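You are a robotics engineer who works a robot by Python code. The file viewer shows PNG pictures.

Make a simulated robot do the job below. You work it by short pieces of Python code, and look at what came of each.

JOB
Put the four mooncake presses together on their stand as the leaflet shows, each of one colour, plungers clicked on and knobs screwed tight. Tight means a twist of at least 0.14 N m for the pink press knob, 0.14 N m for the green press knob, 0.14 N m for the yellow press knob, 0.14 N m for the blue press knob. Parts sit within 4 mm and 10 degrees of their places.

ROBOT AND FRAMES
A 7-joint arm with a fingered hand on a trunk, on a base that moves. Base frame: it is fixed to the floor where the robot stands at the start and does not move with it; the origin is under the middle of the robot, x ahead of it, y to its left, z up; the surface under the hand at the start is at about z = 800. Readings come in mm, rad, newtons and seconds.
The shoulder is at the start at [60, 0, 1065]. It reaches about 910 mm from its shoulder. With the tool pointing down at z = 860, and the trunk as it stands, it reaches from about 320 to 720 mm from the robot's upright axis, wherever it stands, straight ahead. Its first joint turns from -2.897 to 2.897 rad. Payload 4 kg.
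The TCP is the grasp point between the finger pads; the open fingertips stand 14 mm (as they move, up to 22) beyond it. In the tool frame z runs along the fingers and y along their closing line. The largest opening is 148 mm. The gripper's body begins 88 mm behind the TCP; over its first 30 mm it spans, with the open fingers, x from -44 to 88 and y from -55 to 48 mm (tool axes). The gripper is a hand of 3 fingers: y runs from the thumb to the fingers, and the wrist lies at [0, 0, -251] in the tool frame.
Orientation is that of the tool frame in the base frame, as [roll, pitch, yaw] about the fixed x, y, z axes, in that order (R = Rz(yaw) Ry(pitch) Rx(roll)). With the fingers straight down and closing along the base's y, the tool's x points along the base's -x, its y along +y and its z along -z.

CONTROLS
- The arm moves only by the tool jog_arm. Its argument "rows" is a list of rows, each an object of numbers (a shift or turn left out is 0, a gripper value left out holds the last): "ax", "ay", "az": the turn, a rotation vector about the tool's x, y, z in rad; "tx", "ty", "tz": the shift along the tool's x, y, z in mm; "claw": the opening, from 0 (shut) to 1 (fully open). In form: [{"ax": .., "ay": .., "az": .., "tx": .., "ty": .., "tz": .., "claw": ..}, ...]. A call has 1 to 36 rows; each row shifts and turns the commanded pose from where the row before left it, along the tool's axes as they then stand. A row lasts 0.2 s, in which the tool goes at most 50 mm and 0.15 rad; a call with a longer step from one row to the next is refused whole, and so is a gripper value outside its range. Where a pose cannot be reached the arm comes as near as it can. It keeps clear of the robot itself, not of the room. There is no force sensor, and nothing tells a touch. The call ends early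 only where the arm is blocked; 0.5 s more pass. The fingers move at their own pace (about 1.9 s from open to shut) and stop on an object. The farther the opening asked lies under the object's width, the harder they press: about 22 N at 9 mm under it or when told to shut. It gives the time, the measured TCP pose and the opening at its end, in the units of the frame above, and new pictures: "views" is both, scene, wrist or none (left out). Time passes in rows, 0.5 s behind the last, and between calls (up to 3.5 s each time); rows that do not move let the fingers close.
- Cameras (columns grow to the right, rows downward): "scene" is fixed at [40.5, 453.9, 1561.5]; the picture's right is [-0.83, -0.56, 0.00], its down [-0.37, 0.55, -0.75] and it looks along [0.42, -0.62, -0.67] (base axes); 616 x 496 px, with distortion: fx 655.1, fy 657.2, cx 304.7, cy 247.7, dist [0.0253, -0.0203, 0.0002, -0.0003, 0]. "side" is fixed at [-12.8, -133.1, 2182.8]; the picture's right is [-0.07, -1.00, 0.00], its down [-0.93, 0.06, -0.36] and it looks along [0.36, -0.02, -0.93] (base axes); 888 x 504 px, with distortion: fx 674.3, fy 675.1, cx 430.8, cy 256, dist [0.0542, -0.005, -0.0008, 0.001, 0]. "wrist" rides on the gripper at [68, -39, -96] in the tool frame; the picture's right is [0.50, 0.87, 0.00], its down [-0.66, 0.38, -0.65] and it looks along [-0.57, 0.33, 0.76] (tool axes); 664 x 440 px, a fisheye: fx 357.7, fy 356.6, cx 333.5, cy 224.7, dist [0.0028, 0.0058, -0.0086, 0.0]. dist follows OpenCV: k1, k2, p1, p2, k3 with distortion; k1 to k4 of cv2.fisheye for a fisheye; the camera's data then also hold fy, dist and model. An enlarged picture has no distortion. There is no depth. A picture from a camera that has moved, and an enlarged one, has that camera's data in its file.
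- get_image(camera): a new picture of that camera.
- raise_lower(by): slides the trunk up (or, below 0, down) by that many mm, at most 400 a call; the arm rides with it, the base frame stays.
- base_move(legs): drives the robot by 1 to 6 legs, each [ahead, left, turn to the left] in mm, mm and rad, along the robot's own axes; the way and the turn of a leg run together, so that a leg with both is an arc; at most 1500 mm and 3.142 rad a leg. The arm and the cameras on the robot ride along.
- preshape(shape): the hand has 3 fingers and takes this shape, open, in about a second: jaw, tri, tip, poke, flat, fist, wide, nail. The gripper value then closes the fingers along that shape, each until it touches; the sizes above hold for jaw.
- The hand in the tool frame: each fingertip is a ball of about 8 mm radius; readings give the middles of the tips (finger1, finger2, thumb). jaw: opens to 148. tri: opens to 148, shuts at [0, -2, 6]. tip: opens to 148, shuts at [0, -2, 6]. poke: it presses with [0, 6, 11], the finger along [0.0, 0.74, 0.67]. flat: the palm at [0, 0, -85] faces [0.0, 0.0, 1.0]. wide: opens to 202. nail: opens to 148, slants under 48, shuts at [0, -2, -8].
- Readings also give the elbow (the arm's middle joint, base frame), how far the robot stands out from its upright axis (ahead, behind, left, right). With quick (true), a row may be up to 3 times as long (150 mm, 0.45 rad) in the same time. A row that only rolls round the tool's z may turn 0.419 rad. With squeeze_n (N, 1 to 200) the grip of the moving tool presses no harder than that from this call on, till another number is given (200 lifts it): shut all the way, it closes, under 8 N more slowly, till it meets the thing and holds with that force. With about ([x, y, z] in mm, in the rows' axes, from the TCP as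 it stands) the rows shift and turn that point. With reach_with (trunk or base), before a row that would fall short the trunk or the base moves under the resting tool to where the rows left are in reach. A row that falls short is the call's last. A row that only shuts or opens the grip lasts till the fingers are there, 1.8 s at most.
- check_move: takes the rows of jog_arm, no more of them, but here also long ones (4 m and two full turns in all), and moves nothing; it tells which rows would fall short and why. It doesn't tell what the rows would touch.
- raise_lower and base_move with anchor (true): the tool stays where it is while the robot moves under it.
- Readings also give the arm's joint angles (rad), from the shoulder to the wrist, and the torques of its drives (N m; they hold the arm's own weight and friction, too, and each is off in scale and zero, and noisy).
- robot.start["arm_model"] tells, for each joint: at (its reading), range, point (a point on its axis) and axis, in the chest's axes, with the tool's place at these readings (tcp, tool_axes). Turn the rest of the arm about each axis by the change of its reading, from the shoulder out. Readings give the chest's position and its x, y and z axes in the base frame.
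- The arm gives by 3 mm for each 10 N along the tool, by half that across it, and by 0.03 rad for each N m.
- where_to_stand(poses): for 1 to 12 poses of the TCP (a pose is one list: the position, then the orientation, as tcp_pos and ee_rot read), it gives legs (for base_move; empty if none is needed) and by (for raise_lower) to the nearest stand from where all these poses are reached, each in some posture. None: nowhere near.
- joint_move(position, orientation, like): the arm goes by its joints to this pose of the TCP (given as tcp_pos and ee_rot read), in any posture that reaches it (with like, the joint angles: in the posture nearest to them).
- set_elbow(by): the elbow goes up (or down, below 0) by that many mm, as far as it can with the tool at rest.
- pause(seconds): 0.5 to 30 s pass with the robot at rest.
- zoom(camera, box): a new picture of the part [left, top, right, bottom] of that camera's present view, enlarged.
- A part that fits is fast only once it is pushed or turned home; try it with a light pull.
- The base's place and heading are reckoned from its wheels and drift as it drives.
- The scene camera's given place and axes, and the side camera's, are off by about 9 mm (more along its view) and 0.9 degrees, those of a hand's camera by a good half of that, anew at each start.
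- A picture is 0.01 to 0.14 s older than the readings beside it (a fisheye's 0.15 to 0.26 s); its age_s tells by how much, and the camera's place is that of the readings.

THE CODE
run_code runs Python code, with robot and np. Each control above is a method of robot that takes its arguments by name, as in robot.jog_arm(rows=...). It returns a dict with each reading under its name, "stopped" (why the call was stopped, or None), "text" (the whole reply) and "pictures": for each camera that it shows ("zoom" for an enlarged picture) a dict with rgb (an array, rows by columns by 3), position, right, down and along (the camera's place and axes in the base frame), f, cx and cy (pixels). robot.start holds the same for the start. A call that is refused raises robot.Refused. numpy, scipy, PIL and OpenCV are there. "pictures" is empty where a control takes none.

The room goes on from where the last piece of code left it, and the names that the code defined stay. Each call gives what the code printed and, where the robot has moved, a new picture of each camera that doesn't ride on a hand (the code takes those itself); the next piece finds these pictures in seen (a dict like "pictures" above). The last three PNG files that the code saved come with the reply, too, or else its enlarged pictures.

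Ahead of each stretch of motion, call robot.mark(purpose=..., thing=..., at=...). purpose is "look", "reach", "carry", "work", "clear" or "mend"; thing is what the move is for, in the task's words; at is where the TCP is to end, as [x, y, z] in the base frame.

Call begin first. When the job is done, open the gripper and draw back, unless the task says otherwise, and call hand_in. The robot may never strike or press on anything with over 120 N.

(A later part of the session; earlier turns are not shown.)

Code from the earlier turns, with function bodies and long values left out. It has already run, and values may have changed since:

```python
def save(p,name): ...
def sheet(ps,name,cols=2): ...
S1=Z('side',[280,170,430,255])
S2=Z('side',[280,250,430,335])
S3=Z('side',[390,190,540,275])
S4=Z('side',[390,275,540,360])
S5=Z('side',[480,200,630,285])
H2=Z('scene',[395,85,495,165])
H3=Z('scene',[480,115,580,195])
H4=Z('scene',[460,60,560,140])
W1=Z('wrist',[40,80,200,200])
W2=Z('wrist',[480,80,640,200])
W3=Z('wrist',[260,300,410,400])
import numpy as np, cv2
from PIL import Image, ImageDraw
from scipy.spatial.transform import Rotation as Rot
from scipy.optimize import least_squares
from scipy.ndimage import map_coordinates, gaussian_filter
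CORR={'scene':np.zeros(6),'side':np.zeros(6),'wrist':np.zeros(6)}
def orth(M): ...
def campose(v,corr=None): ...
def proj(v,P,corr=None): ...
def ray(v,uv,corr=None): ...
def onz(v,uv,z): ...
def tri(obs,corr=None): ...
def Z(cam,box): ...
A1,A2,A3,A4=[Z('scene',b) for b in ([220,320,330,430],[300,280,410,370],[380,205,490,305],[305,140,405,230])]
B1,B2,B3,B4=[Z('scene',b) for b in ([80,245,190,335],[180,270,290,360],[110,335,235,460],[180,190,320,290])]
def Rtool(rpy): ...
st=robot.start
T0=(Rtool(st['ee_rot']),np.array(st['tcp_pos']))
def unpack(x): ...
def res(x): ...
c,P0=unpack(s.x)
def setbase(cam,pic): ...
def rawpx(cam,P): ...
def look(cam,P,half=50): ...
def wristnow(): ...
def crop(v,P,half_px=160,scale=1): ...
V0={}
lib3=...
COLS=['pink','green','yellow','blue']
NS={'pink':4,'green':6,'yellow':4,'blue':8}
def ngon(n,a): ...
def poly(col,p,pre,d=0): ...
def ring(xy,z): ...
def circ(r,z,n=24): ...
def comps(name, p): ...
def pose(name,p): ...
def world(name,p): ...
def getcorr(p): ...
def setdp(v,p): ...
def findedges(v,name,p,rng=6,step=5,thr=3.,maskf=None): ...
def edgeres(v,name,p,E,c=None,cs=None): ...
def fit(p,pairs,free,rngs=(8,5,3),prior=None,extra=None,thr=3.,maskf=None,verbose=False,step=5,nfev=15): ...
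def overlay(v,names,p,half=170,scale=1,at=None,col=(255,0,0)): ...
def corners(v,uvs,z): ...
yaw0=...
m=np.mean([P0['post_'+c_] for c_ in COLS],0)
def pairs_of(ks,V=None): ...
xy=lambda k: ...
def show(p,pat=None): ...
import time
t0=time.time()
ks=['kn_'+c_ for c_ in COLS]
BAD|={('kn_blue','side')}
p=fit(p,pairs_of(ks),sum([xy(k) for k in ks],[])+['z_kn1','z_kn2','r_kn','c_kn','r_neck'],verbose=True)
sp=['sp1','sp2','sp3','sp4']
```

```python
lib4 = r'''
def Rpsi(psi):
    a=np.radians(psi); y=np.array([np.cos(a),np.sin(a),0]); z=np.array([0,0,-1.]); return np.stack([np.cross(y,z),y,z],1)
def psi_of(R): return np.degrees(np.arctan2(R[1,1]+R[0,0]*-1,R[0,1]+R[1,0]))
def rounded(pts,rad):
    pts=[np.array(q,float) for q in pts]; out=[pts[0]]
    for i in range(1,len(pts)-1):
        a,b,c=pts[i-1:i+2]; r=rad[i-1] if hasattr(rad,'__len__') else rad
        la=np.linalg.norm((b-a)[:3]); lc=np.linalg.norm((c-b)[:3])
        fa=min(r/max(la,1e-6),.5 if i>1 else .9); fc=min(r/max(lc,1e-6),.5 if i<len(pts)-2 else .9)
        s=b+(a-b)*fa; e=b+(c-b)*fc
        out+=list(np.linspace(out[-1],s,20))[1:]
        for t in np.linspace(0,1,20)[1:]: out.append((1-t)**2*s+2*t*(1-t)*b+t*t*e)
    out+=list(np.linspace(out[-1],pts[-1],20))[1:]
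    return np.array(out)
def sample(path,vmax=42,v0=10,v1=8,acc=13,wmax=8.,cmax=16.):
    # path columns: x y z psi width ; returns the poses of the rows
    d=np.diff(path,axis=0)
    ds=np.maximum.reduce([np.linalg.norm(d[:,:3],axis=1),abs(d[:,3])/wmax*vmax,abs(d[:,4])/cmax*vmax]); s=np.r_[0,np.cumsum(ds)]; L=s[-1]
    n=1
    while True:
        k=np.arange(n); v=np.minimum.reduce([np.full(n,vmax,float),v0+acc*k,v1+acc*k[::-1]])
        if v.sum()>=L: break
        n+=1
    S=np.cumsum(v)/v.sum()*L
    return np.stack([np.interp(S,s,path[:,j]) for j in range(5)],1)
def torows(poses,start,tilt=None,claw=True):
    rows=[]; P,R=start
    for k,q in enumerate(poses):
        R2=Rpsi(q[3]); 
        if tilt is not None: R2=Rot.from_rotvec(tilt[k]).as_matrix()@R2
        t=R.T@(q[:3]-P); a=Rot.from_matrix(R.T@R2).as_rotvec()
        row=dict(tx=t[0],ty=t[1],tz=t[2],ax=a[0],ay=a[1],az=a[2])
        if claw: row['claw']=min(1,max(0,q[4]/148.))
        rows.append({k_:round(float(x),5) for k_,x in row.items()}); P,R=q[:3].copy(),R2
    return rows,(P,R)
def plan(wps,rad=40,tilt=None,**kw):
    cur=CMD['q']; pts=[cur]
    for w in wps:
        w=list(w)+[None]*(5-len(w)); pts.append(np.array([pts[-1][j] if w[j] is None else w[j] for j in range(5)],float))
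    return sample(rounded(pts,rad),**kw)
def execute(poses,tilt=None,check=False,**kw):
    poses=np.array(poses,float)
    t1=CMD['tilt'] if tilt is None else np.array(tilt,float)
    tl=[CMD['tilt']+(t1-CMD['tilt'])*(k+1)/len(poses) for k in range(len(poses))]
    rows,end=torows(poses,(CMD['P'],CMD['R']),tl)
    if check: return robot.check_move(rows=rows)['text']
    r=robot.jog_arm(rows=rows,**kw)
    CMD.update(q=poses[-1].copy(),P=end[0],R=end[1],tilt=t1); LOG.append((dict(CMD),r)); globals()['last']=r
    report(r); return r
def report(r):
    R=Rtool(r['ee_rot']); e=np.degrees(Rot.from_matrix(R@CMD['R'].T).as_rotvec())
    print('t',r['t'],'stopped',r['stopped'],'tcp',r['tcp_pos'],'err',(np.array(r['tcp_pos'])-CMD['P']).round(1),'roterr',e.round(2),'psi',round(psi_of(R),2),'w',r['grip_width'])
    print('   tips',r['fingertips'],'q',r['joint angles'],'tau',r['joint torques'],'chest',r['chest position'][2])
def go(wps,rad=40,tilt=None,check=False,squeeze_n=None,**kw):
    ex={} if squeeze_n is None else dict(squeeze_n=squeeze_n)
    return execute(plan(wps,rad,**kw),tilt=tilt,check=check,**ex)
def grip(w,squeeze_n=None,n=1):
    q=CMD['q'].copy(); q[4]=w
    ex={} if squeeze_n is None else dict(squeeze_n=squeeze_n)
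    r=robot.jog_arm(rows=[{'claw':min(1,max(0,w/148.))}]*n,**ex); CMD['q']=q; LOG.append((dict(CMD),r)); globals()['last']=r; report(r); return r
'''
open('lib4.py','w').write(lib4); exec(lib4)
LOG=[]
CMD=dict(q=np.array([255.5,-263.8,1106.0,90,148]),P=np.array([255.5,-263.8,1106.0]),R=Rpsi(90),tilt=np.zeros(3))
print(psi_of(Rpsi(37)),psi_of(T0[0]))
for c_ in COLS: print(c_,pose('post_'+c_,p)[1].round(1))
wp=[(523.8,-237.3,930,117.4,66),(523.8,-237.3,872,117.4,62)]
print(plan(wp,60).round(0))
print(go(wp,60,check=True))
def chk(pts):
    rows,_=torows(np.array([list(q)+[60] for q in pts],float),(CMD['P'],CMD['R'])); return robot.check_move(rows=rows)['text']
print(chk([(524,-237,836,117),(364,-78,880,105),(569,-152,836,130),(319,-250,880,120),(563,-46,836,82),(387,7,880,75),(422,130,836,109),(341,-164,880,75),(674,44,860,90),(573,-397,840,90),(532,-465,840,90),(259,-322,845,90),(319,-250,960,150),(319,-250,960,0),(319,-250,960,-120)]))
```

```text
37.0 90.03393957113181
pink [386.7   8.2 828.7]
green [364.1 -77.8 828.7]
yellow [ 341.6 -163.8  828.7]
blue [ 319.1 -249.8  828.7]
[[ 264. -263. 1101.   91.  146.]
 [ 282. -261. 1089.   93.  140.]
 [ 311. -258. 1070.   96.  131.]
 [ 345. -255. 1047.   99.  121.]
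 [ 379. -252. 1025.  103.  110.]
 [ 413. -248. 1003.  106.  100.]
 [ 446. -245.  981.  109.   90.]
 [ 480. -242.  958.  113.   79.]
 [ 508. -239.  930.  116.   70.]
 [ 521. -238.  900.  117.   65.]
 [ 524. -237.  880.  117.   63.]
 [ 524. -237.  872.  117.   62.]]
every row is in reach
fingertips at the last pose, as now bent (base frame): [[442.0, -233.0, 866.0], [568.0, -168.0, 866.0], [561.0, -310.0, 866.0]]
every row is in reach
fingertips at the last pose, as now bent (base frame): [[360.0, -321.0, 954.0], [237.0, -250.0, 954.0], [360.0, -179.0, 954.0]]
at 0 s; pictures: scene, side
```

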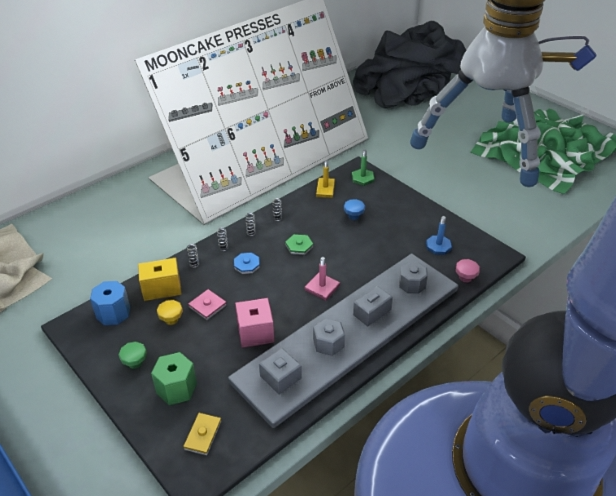

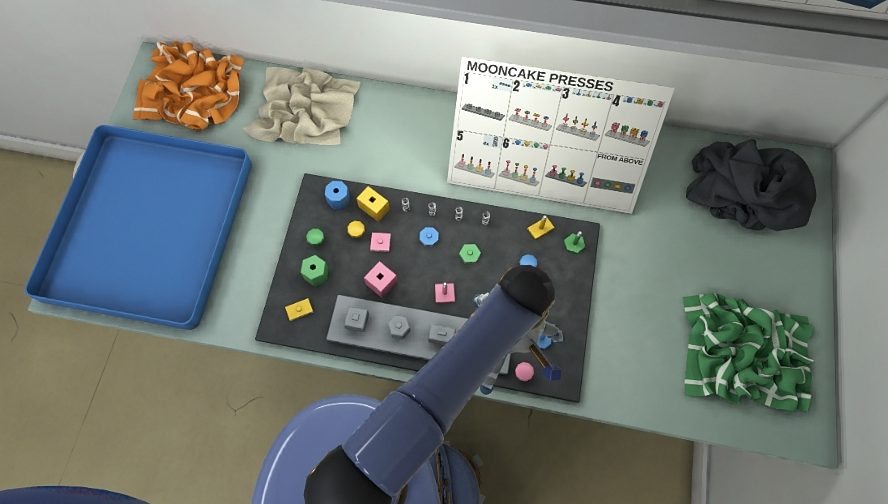

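```python
robot.mark(purpose='reach',thing='green stamp plate',at=[523.8,-237.3,836])
r=go([(523.8,-237.3,925,117.4,58),(523.8,-237.3,868,117.4,56)],60)
w=wristnow(); save(w,'a.png')
P=np.array(r['tcp_pos'])
HV1=[look('scene',P+[0,0,20],90),look('scene',P+[0,0,-25],55),look('side',P,80),look('wrist',P+[0,0,-40],60)]
sheet(HV1,'b.png')
```

```text
t 2.9 stopped None tcp [523.8, -235.8, 869.1] err [0.  1.5 1.1] roterr [-0.02  0.12 -0.27] psi 117.13 w 53.5
   tips [[28.0, 16.2, 5.5], [-27.8, 15.9, 5.0], [0.2, -34.4, 5.0]] q [0.133, 0.77, -0.501, 1.545, 0.426, 0.939, -2.815] tau [0.72, -14.31, -3.91, -3.96, 0.03, -0.22, -0.12] chest 1066.0
at 3 s; pictures: scene, side, a.png, b.png
```

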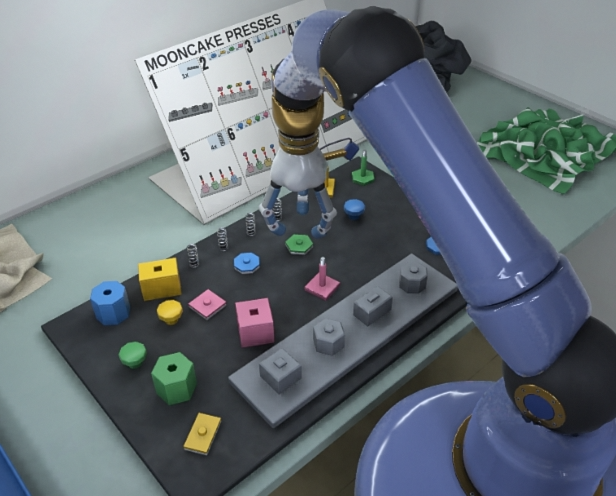

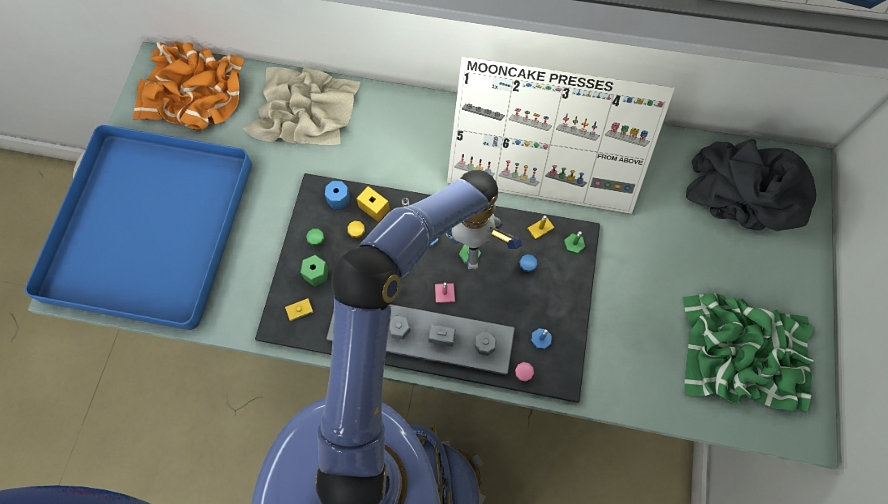

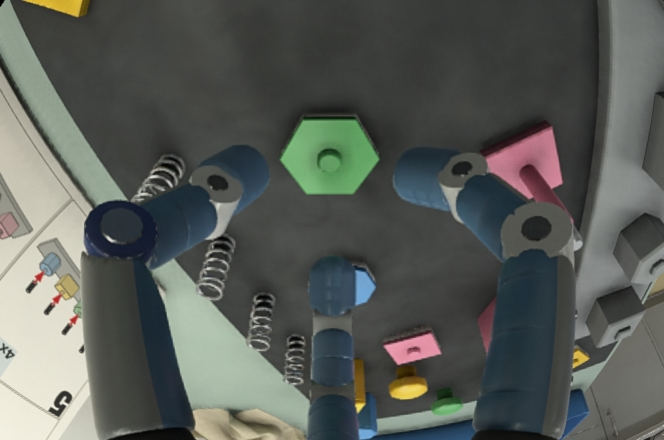

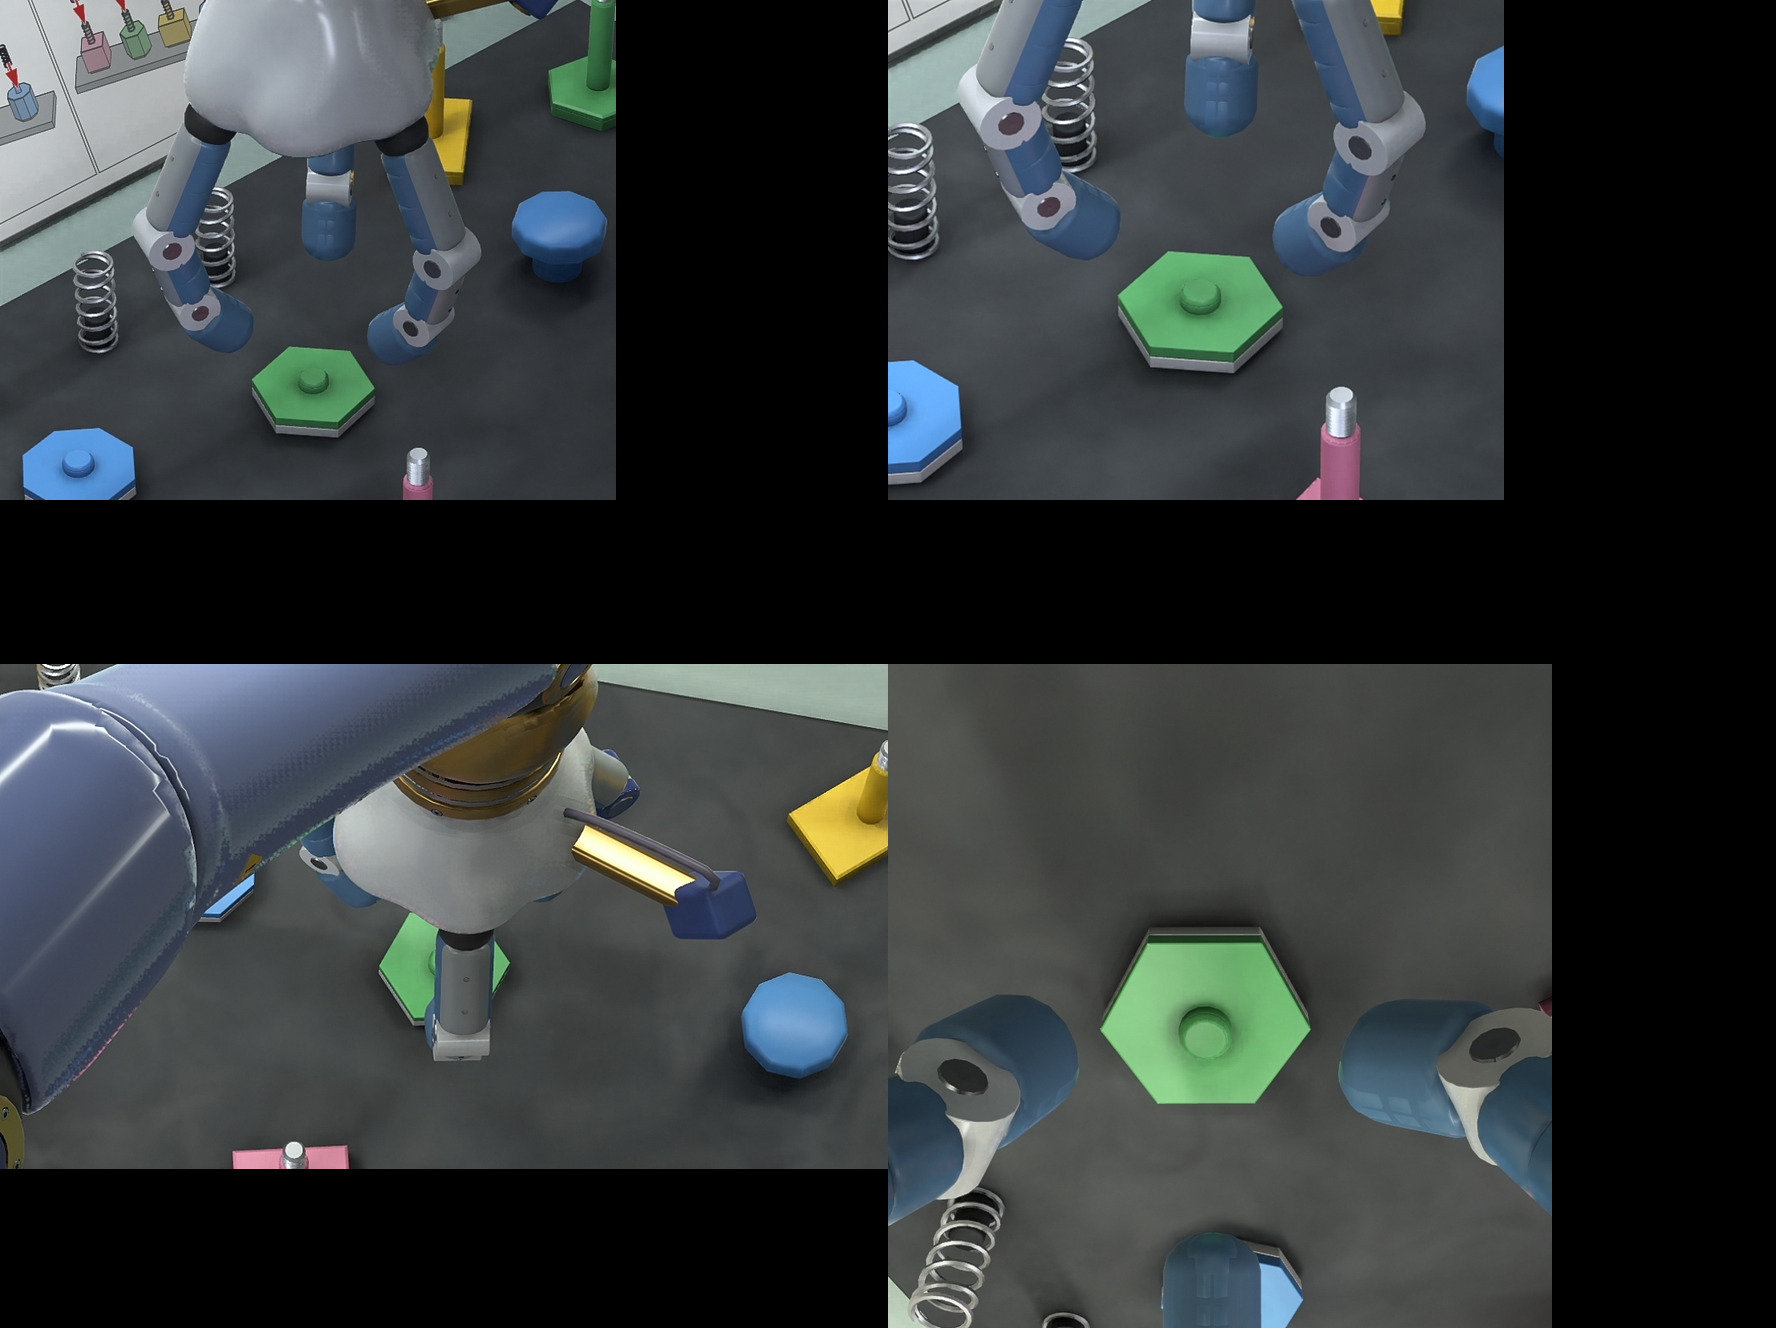

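```python
r1=robot.get_image(camera='wrist'); print([k for k in r1])
print(r1['pictures']['wrist']['position'], last['tcp_pos'])
def centre(k,p_=None): return np.concatenate([V for V,_ in world(k,p_ or p)]).mean(0)
V1={}
for k in ['pl_green','pl_pink','plg_pink','post_pink','post_green','kn_yellow']:
    v=look('wrist',centre(k),40 if k!='plg_pink' else 50); v['pid']=1; V1[k]=[v]
for k in ['post_blue','post_yellow','plg_blue','kn_blue']:
    V1[k]=[look('side',centre(k),50)]
for k in V0:
    for v in V0[k]:
        if v['cam']=='wrist': v['pid']=0
for v in (W1,W2,W3): v['pid']=0
T1=(Rtool(last['ee_rot']),np.array(last['tcp_pos'])); tp1=np.array(last['fingertips'])
tips1=tp1@T1[0].T+T1[1]
TW1=[look('wrist',t,22) for t in tips1]
for v in TW1: v['pid']=1
TS1=look('scene',T1[1]+[0,0,10],50)
sheet([overlay(v,k,p,220) for k in V1 for v in V1[k]],'a.png',4)
ims=[]
for v,t in list(zip(TW1,tips1))+[(TS1,tips1.mean(0))]:
    im=np.array(v['rgb']).copy()
    for q in tips1:
        R_,c_=campose(v); u=proj(v,q); rad=8*v['f']/((q-c_)@R_[:,2]); cv2.circle(im,tuple(int(x) for x in u),int(rad),(255,0,0),1)
    ims.append(im)
sheet(ims,'b.png')
```

```text
['stopped', 'text', 'taken', 'pictures']
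[ 483.7 -300.3  965.7] [523.8, -235.8, 869.1]
at 3 s; pictures: a.png, b.png
```

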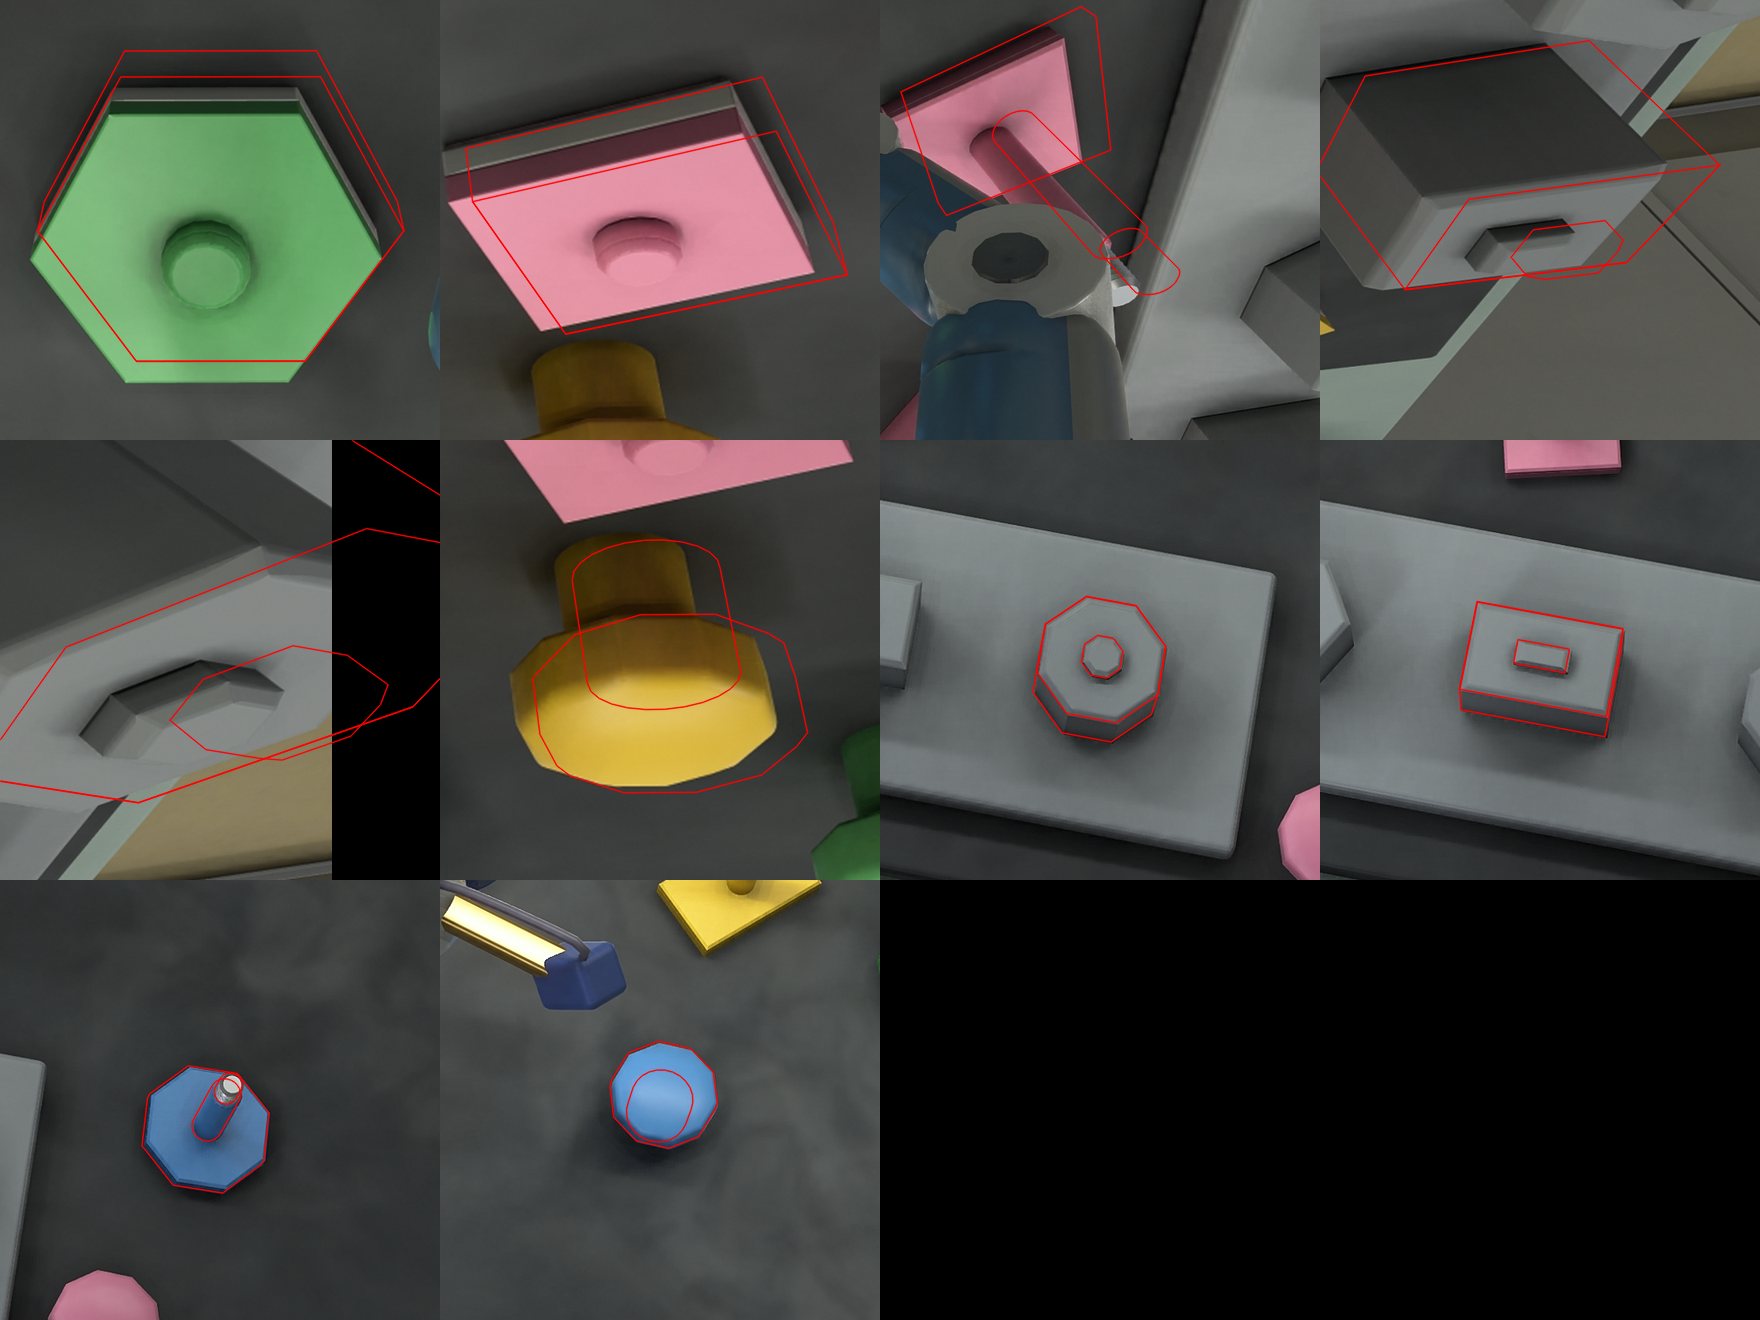

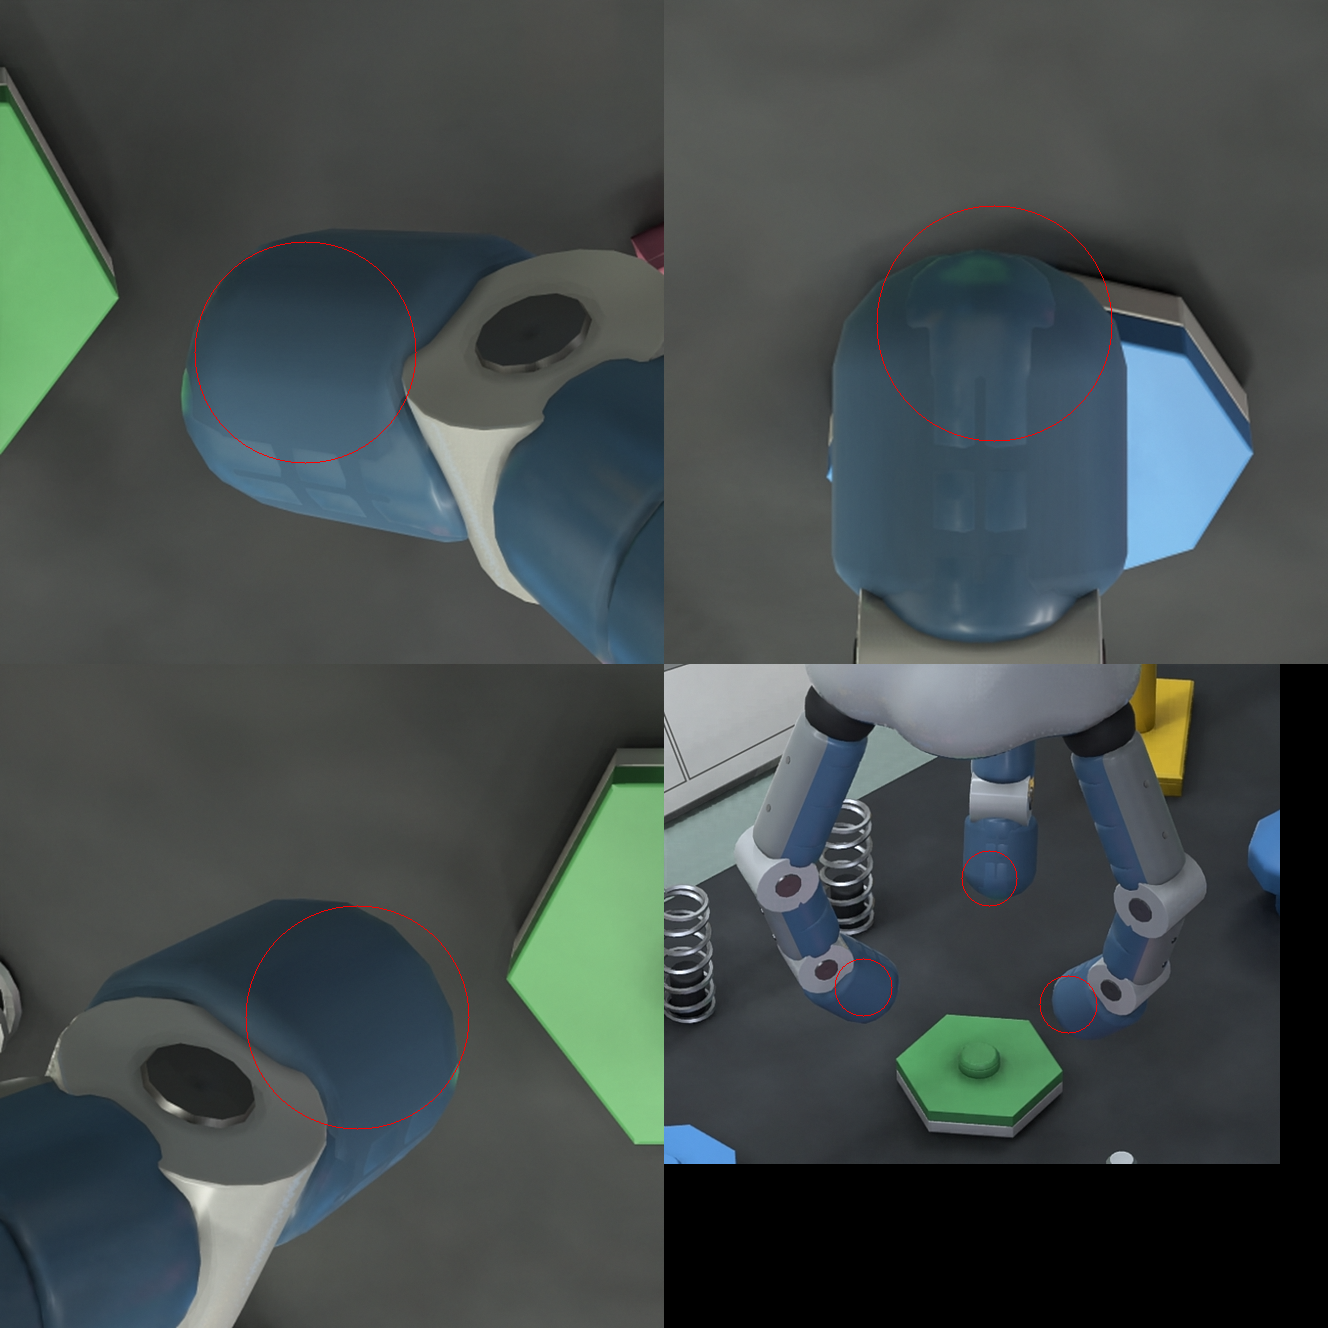

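```python
def croporg(v,k,half=220): return (proj(v,centre(k),getcorr(p))-half).astype(int)
man=[]
for k,uvs in (('pl_green',[(110,115),(300,116),(381,260),(289,382),(126,382),(30,260)]),('pl_pink',[(7,201),(302,134),(375,272),(101,331)])):
    v=V1[k][0]; o=croporg(v,k); top=world(k,p)[1][0]; U=proj(v,top,getcorr(p))
    for uv in uvs:
        uv=np.array(uv)+o; man.append((v,top[np.argmin(np.linalg.norm(U-uv,axis=1))],uv))
v=V1['plg_pink'][0]; man.append((v,np.array([p['plg_pink.x'],p['plg_pink.y'],p['zmat']+p['h_stud']]),croporg(v,'plg_pink')+[245,293]))
def f(x):
    r=[]
    for v,X,uv in man: v['dp']=x; r+=list(proj(v,X,getcorr(p))-uv)
    return np.r_[r,x[:3]/.02,x[3:]/10]
s=least_squares(f,np.zeros(6),loss='soft_l1'); print(np.degrees(s.x[:3]),s.x[3:],np.abs(s.fun).max())
for i in range(6): p['dp1_%d'%i]=s.x[i]
# thimble model
TIPS={}  # name -> (R,t,tip_tool,radial)
RAD=np.array([[.866,.5,0],[-.866,.5,0],[0,-1.,0]])
_comps0,_pose0=comps,pose
def comps(name,p):
    if name.startswith('tip'):
        a=np.linspace(0,np.pi/2,6); R=p['th_R']; 
        V=[circ(R+p['th_taper'],-5,20)]+[circ(p['th_r0']+(R-p['th_r0'])*np.cos(x),p['th_end']-p['th_l']*(1-np.sin(x)),20) for x in a]
        return [(np.concatenate(V),'f')]
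    return _comps0(name,p)
def pose(name,p):
    if name.startswith('tip'):
        pid,k,Rt,Pt,tt,camp=TIPS[name]; th=np.radians(p[name+'.th']); e=RAD[k]; z=np.array([0,0,1.])
        ax=z*np.cos(th)-e*np.sin(th); t=np.cross(z,e); Rl=np.stack([np.cross(t,ax),t,ax],1)
        c=e*(tt@e+p.get(name+'.dr',0))+z*(tt[2]+p.get(name+'.dz',0))
        d=np.array([p.get('dp%s_%d'%(pid,i),0.) for i in range(6)]); D=Rot.from_rotvec(d[:3]).as_matrix()
        return D@Rt@Rl, D@(Rt@c+Pt-camp)+camp+d[3:]
    return _pose0(name,p)
for k in range(3):
    TIPS['tip0%d'%k]=(0,k,T0[0],T0[1],np.array(st['fingertips'][k]),W1['position']); p['tip0%d.th'%k]=0.
    TIPS['tip1%d'%k]=(1,k,T1[0],T1[1],tp1[k],TW1[0]['position']); p['tip1%d.th'%k]=45.
p.update(th_R=10.,th_taper=0.,th_r0=3.,th_end=8.,th_l=7.)
PR1=[(V1[k][0],k) for k in V1 if k not in('post_green','plg_pink','kn_yellow')]
p=fit(p,[x for x in PR1 if x[0]['cam']=='wrist'],['dp1_%d'%i for i in range(6)],rngs=(10,5),verbose=True)
print([round(np.degrees(p['dp1_%d'%i]),2) for i in range(3)],[round(p['dp1_%d'%i],2) for i in range(3,6)])
TP=[(H2,'tip01'),(H3,'tip00'),(H4,'tip02'),(W3,'tip01'),(W1,'tip02'),(W2,'tip00')]+[(TW1[k],'tip1%d'%k) for k in range(3)]+[(TS1,'tip1%d'%k) for k in range(3)]
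sheet([overlay(v,k,p,200 if v['cam']=='wrist' else 100,1 if v['cam']=='wrist' else 2) for v,k in TP],'a.png',3)
```

```text
[0.10464733 0.10452738 0.10620192] [-4.53326482 -4.56206966  3.21227849] 5.876709638292084
[('pl_green', 'wrist', 385, 382, 0.12), ('pl_pink', 'wrist', 361, 306, 0.18), ('post_pink', 'wrist', 206, 132, 0.5)]
[np.float64(0.1), np.float64(0.14), np.float64(0.12)] [np.float64(-4.39), np.float64(-4.33), np.float64(3.17)]
at 3 s; pictures: a.png
```

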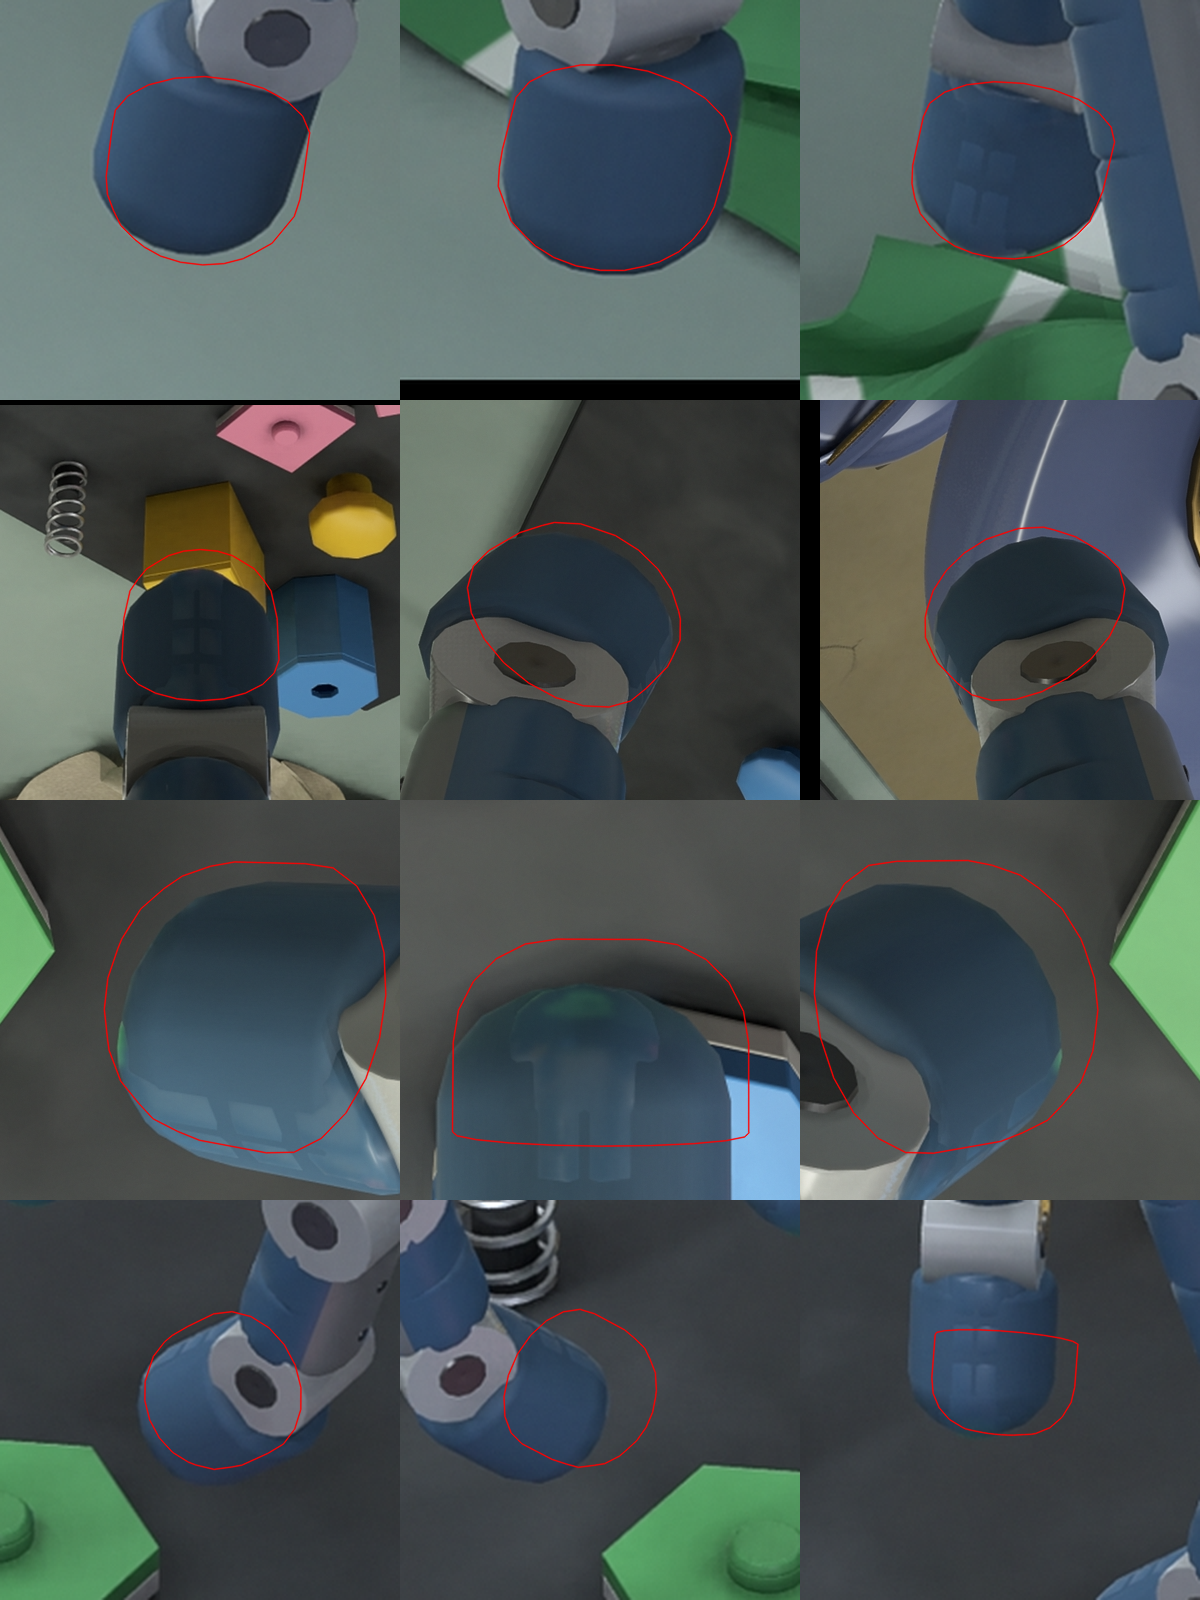

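```python
_fe0=findedges
def findedges(v,name,p,*a,**k):
    E=_fe0(v,name,p,*a,**k)
    if name.startswith('tip') and len(E): E=E[~((E[:,1]<20)&(E[:,2]<20))]
    return E
def solve(p,pairs,Es,free,prior=None,sc=.7,nfev=25,wts=None):
    p=dict(p); prior=prior or {}
    for k in free: p.setdefault(k,0.)
    def f(x):
        q=dict(p); q.update(zip(free,x)); c=getcorr(q); W={}; r=[]
        for i,((v,n),E) in enumerate(zip(pairs,Es)):
            if n not in W: W[n]=world(n,q)
            w=1 if wts is None else wts[i]
            e=edgeres(v,n,q,E,c,W[n])/(sc*(4 if n.startswith('tip') else 1)); r.append(w*np.sign(e)*np.sqrt(2*(np.sqrt(1+e*e)-1)))
        r.append([(q[k]-m)/s for k,(m,s) in prior.items()])
        return np.concatenate(r)
    s=least_squares(f,np.array([p[k] for k in free],float),x_scale='jac',max_nfev=nfev)
    p.update(zip(free,s.x)); p['_J']=s.jac; p['_free']=list(free); return p
def inl(v,n,q,rng=3,lim=1.5,thr=3.,step=7):
    E=findedges(v,n,q,rng,thr=thr,step=step); return E[abs(edgeres(v,n,q,E))<lim] if len(E) else E
# each fingertip view alone first, to catch its outline
p.update(th_R=9.3,th_taper=.5,th_r0=2.,th_end=7.,th_l=6.)
for k in range(3): p['tip0%d.th'%k]=-5.
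ETIP=[];ims=[]
for v,n in TP:
    v2=dict(v); pid=v2.get('pid'); v2['pid']='tmp'; q=dict(p)
    for i in range(6): q['dptmp_%d'%i]=p.get('dp%s_%d'%(pid,i),0.) if pid is not None else 0.
    fr=['dptmp_3','dptmp_4','dptmp_5',n+'.th','th_R','th_l']
    pr={k:(q[k],s) for k,s in zip(fr,(3,3,3,5,.3,1))}
    q=fit(q,[(v2,n)],fr,rngs=(30,15,8,5) if v['cam']=='wrist' else (18,10,5,4),prior=pr,thr=2)
    E=findedges(v2,n,q,5,thr=2); E=E[abs(edgeres(v2,n,q,E))<3.5]; ETIP.append(E)
    im=np.array(v['rgb']).copy()
    for e in E: cv2.circle(im,(int(round(e[3])),int(round(e[4]))),1,(255,0,0),-1)
    u=E[:,3:].mean(0); h=200 if v['cam']=='wrist' else 100
    ims.append(np.asarray(Image.fromarray(im).crop((int(u[0]-h),int(u[1]-h),int(u[0]+h),int(u[1]+h))).resize((400,400))))
sheet(ims,'a.png',3)
```

```text
at 3 s; pictures: a.png
```

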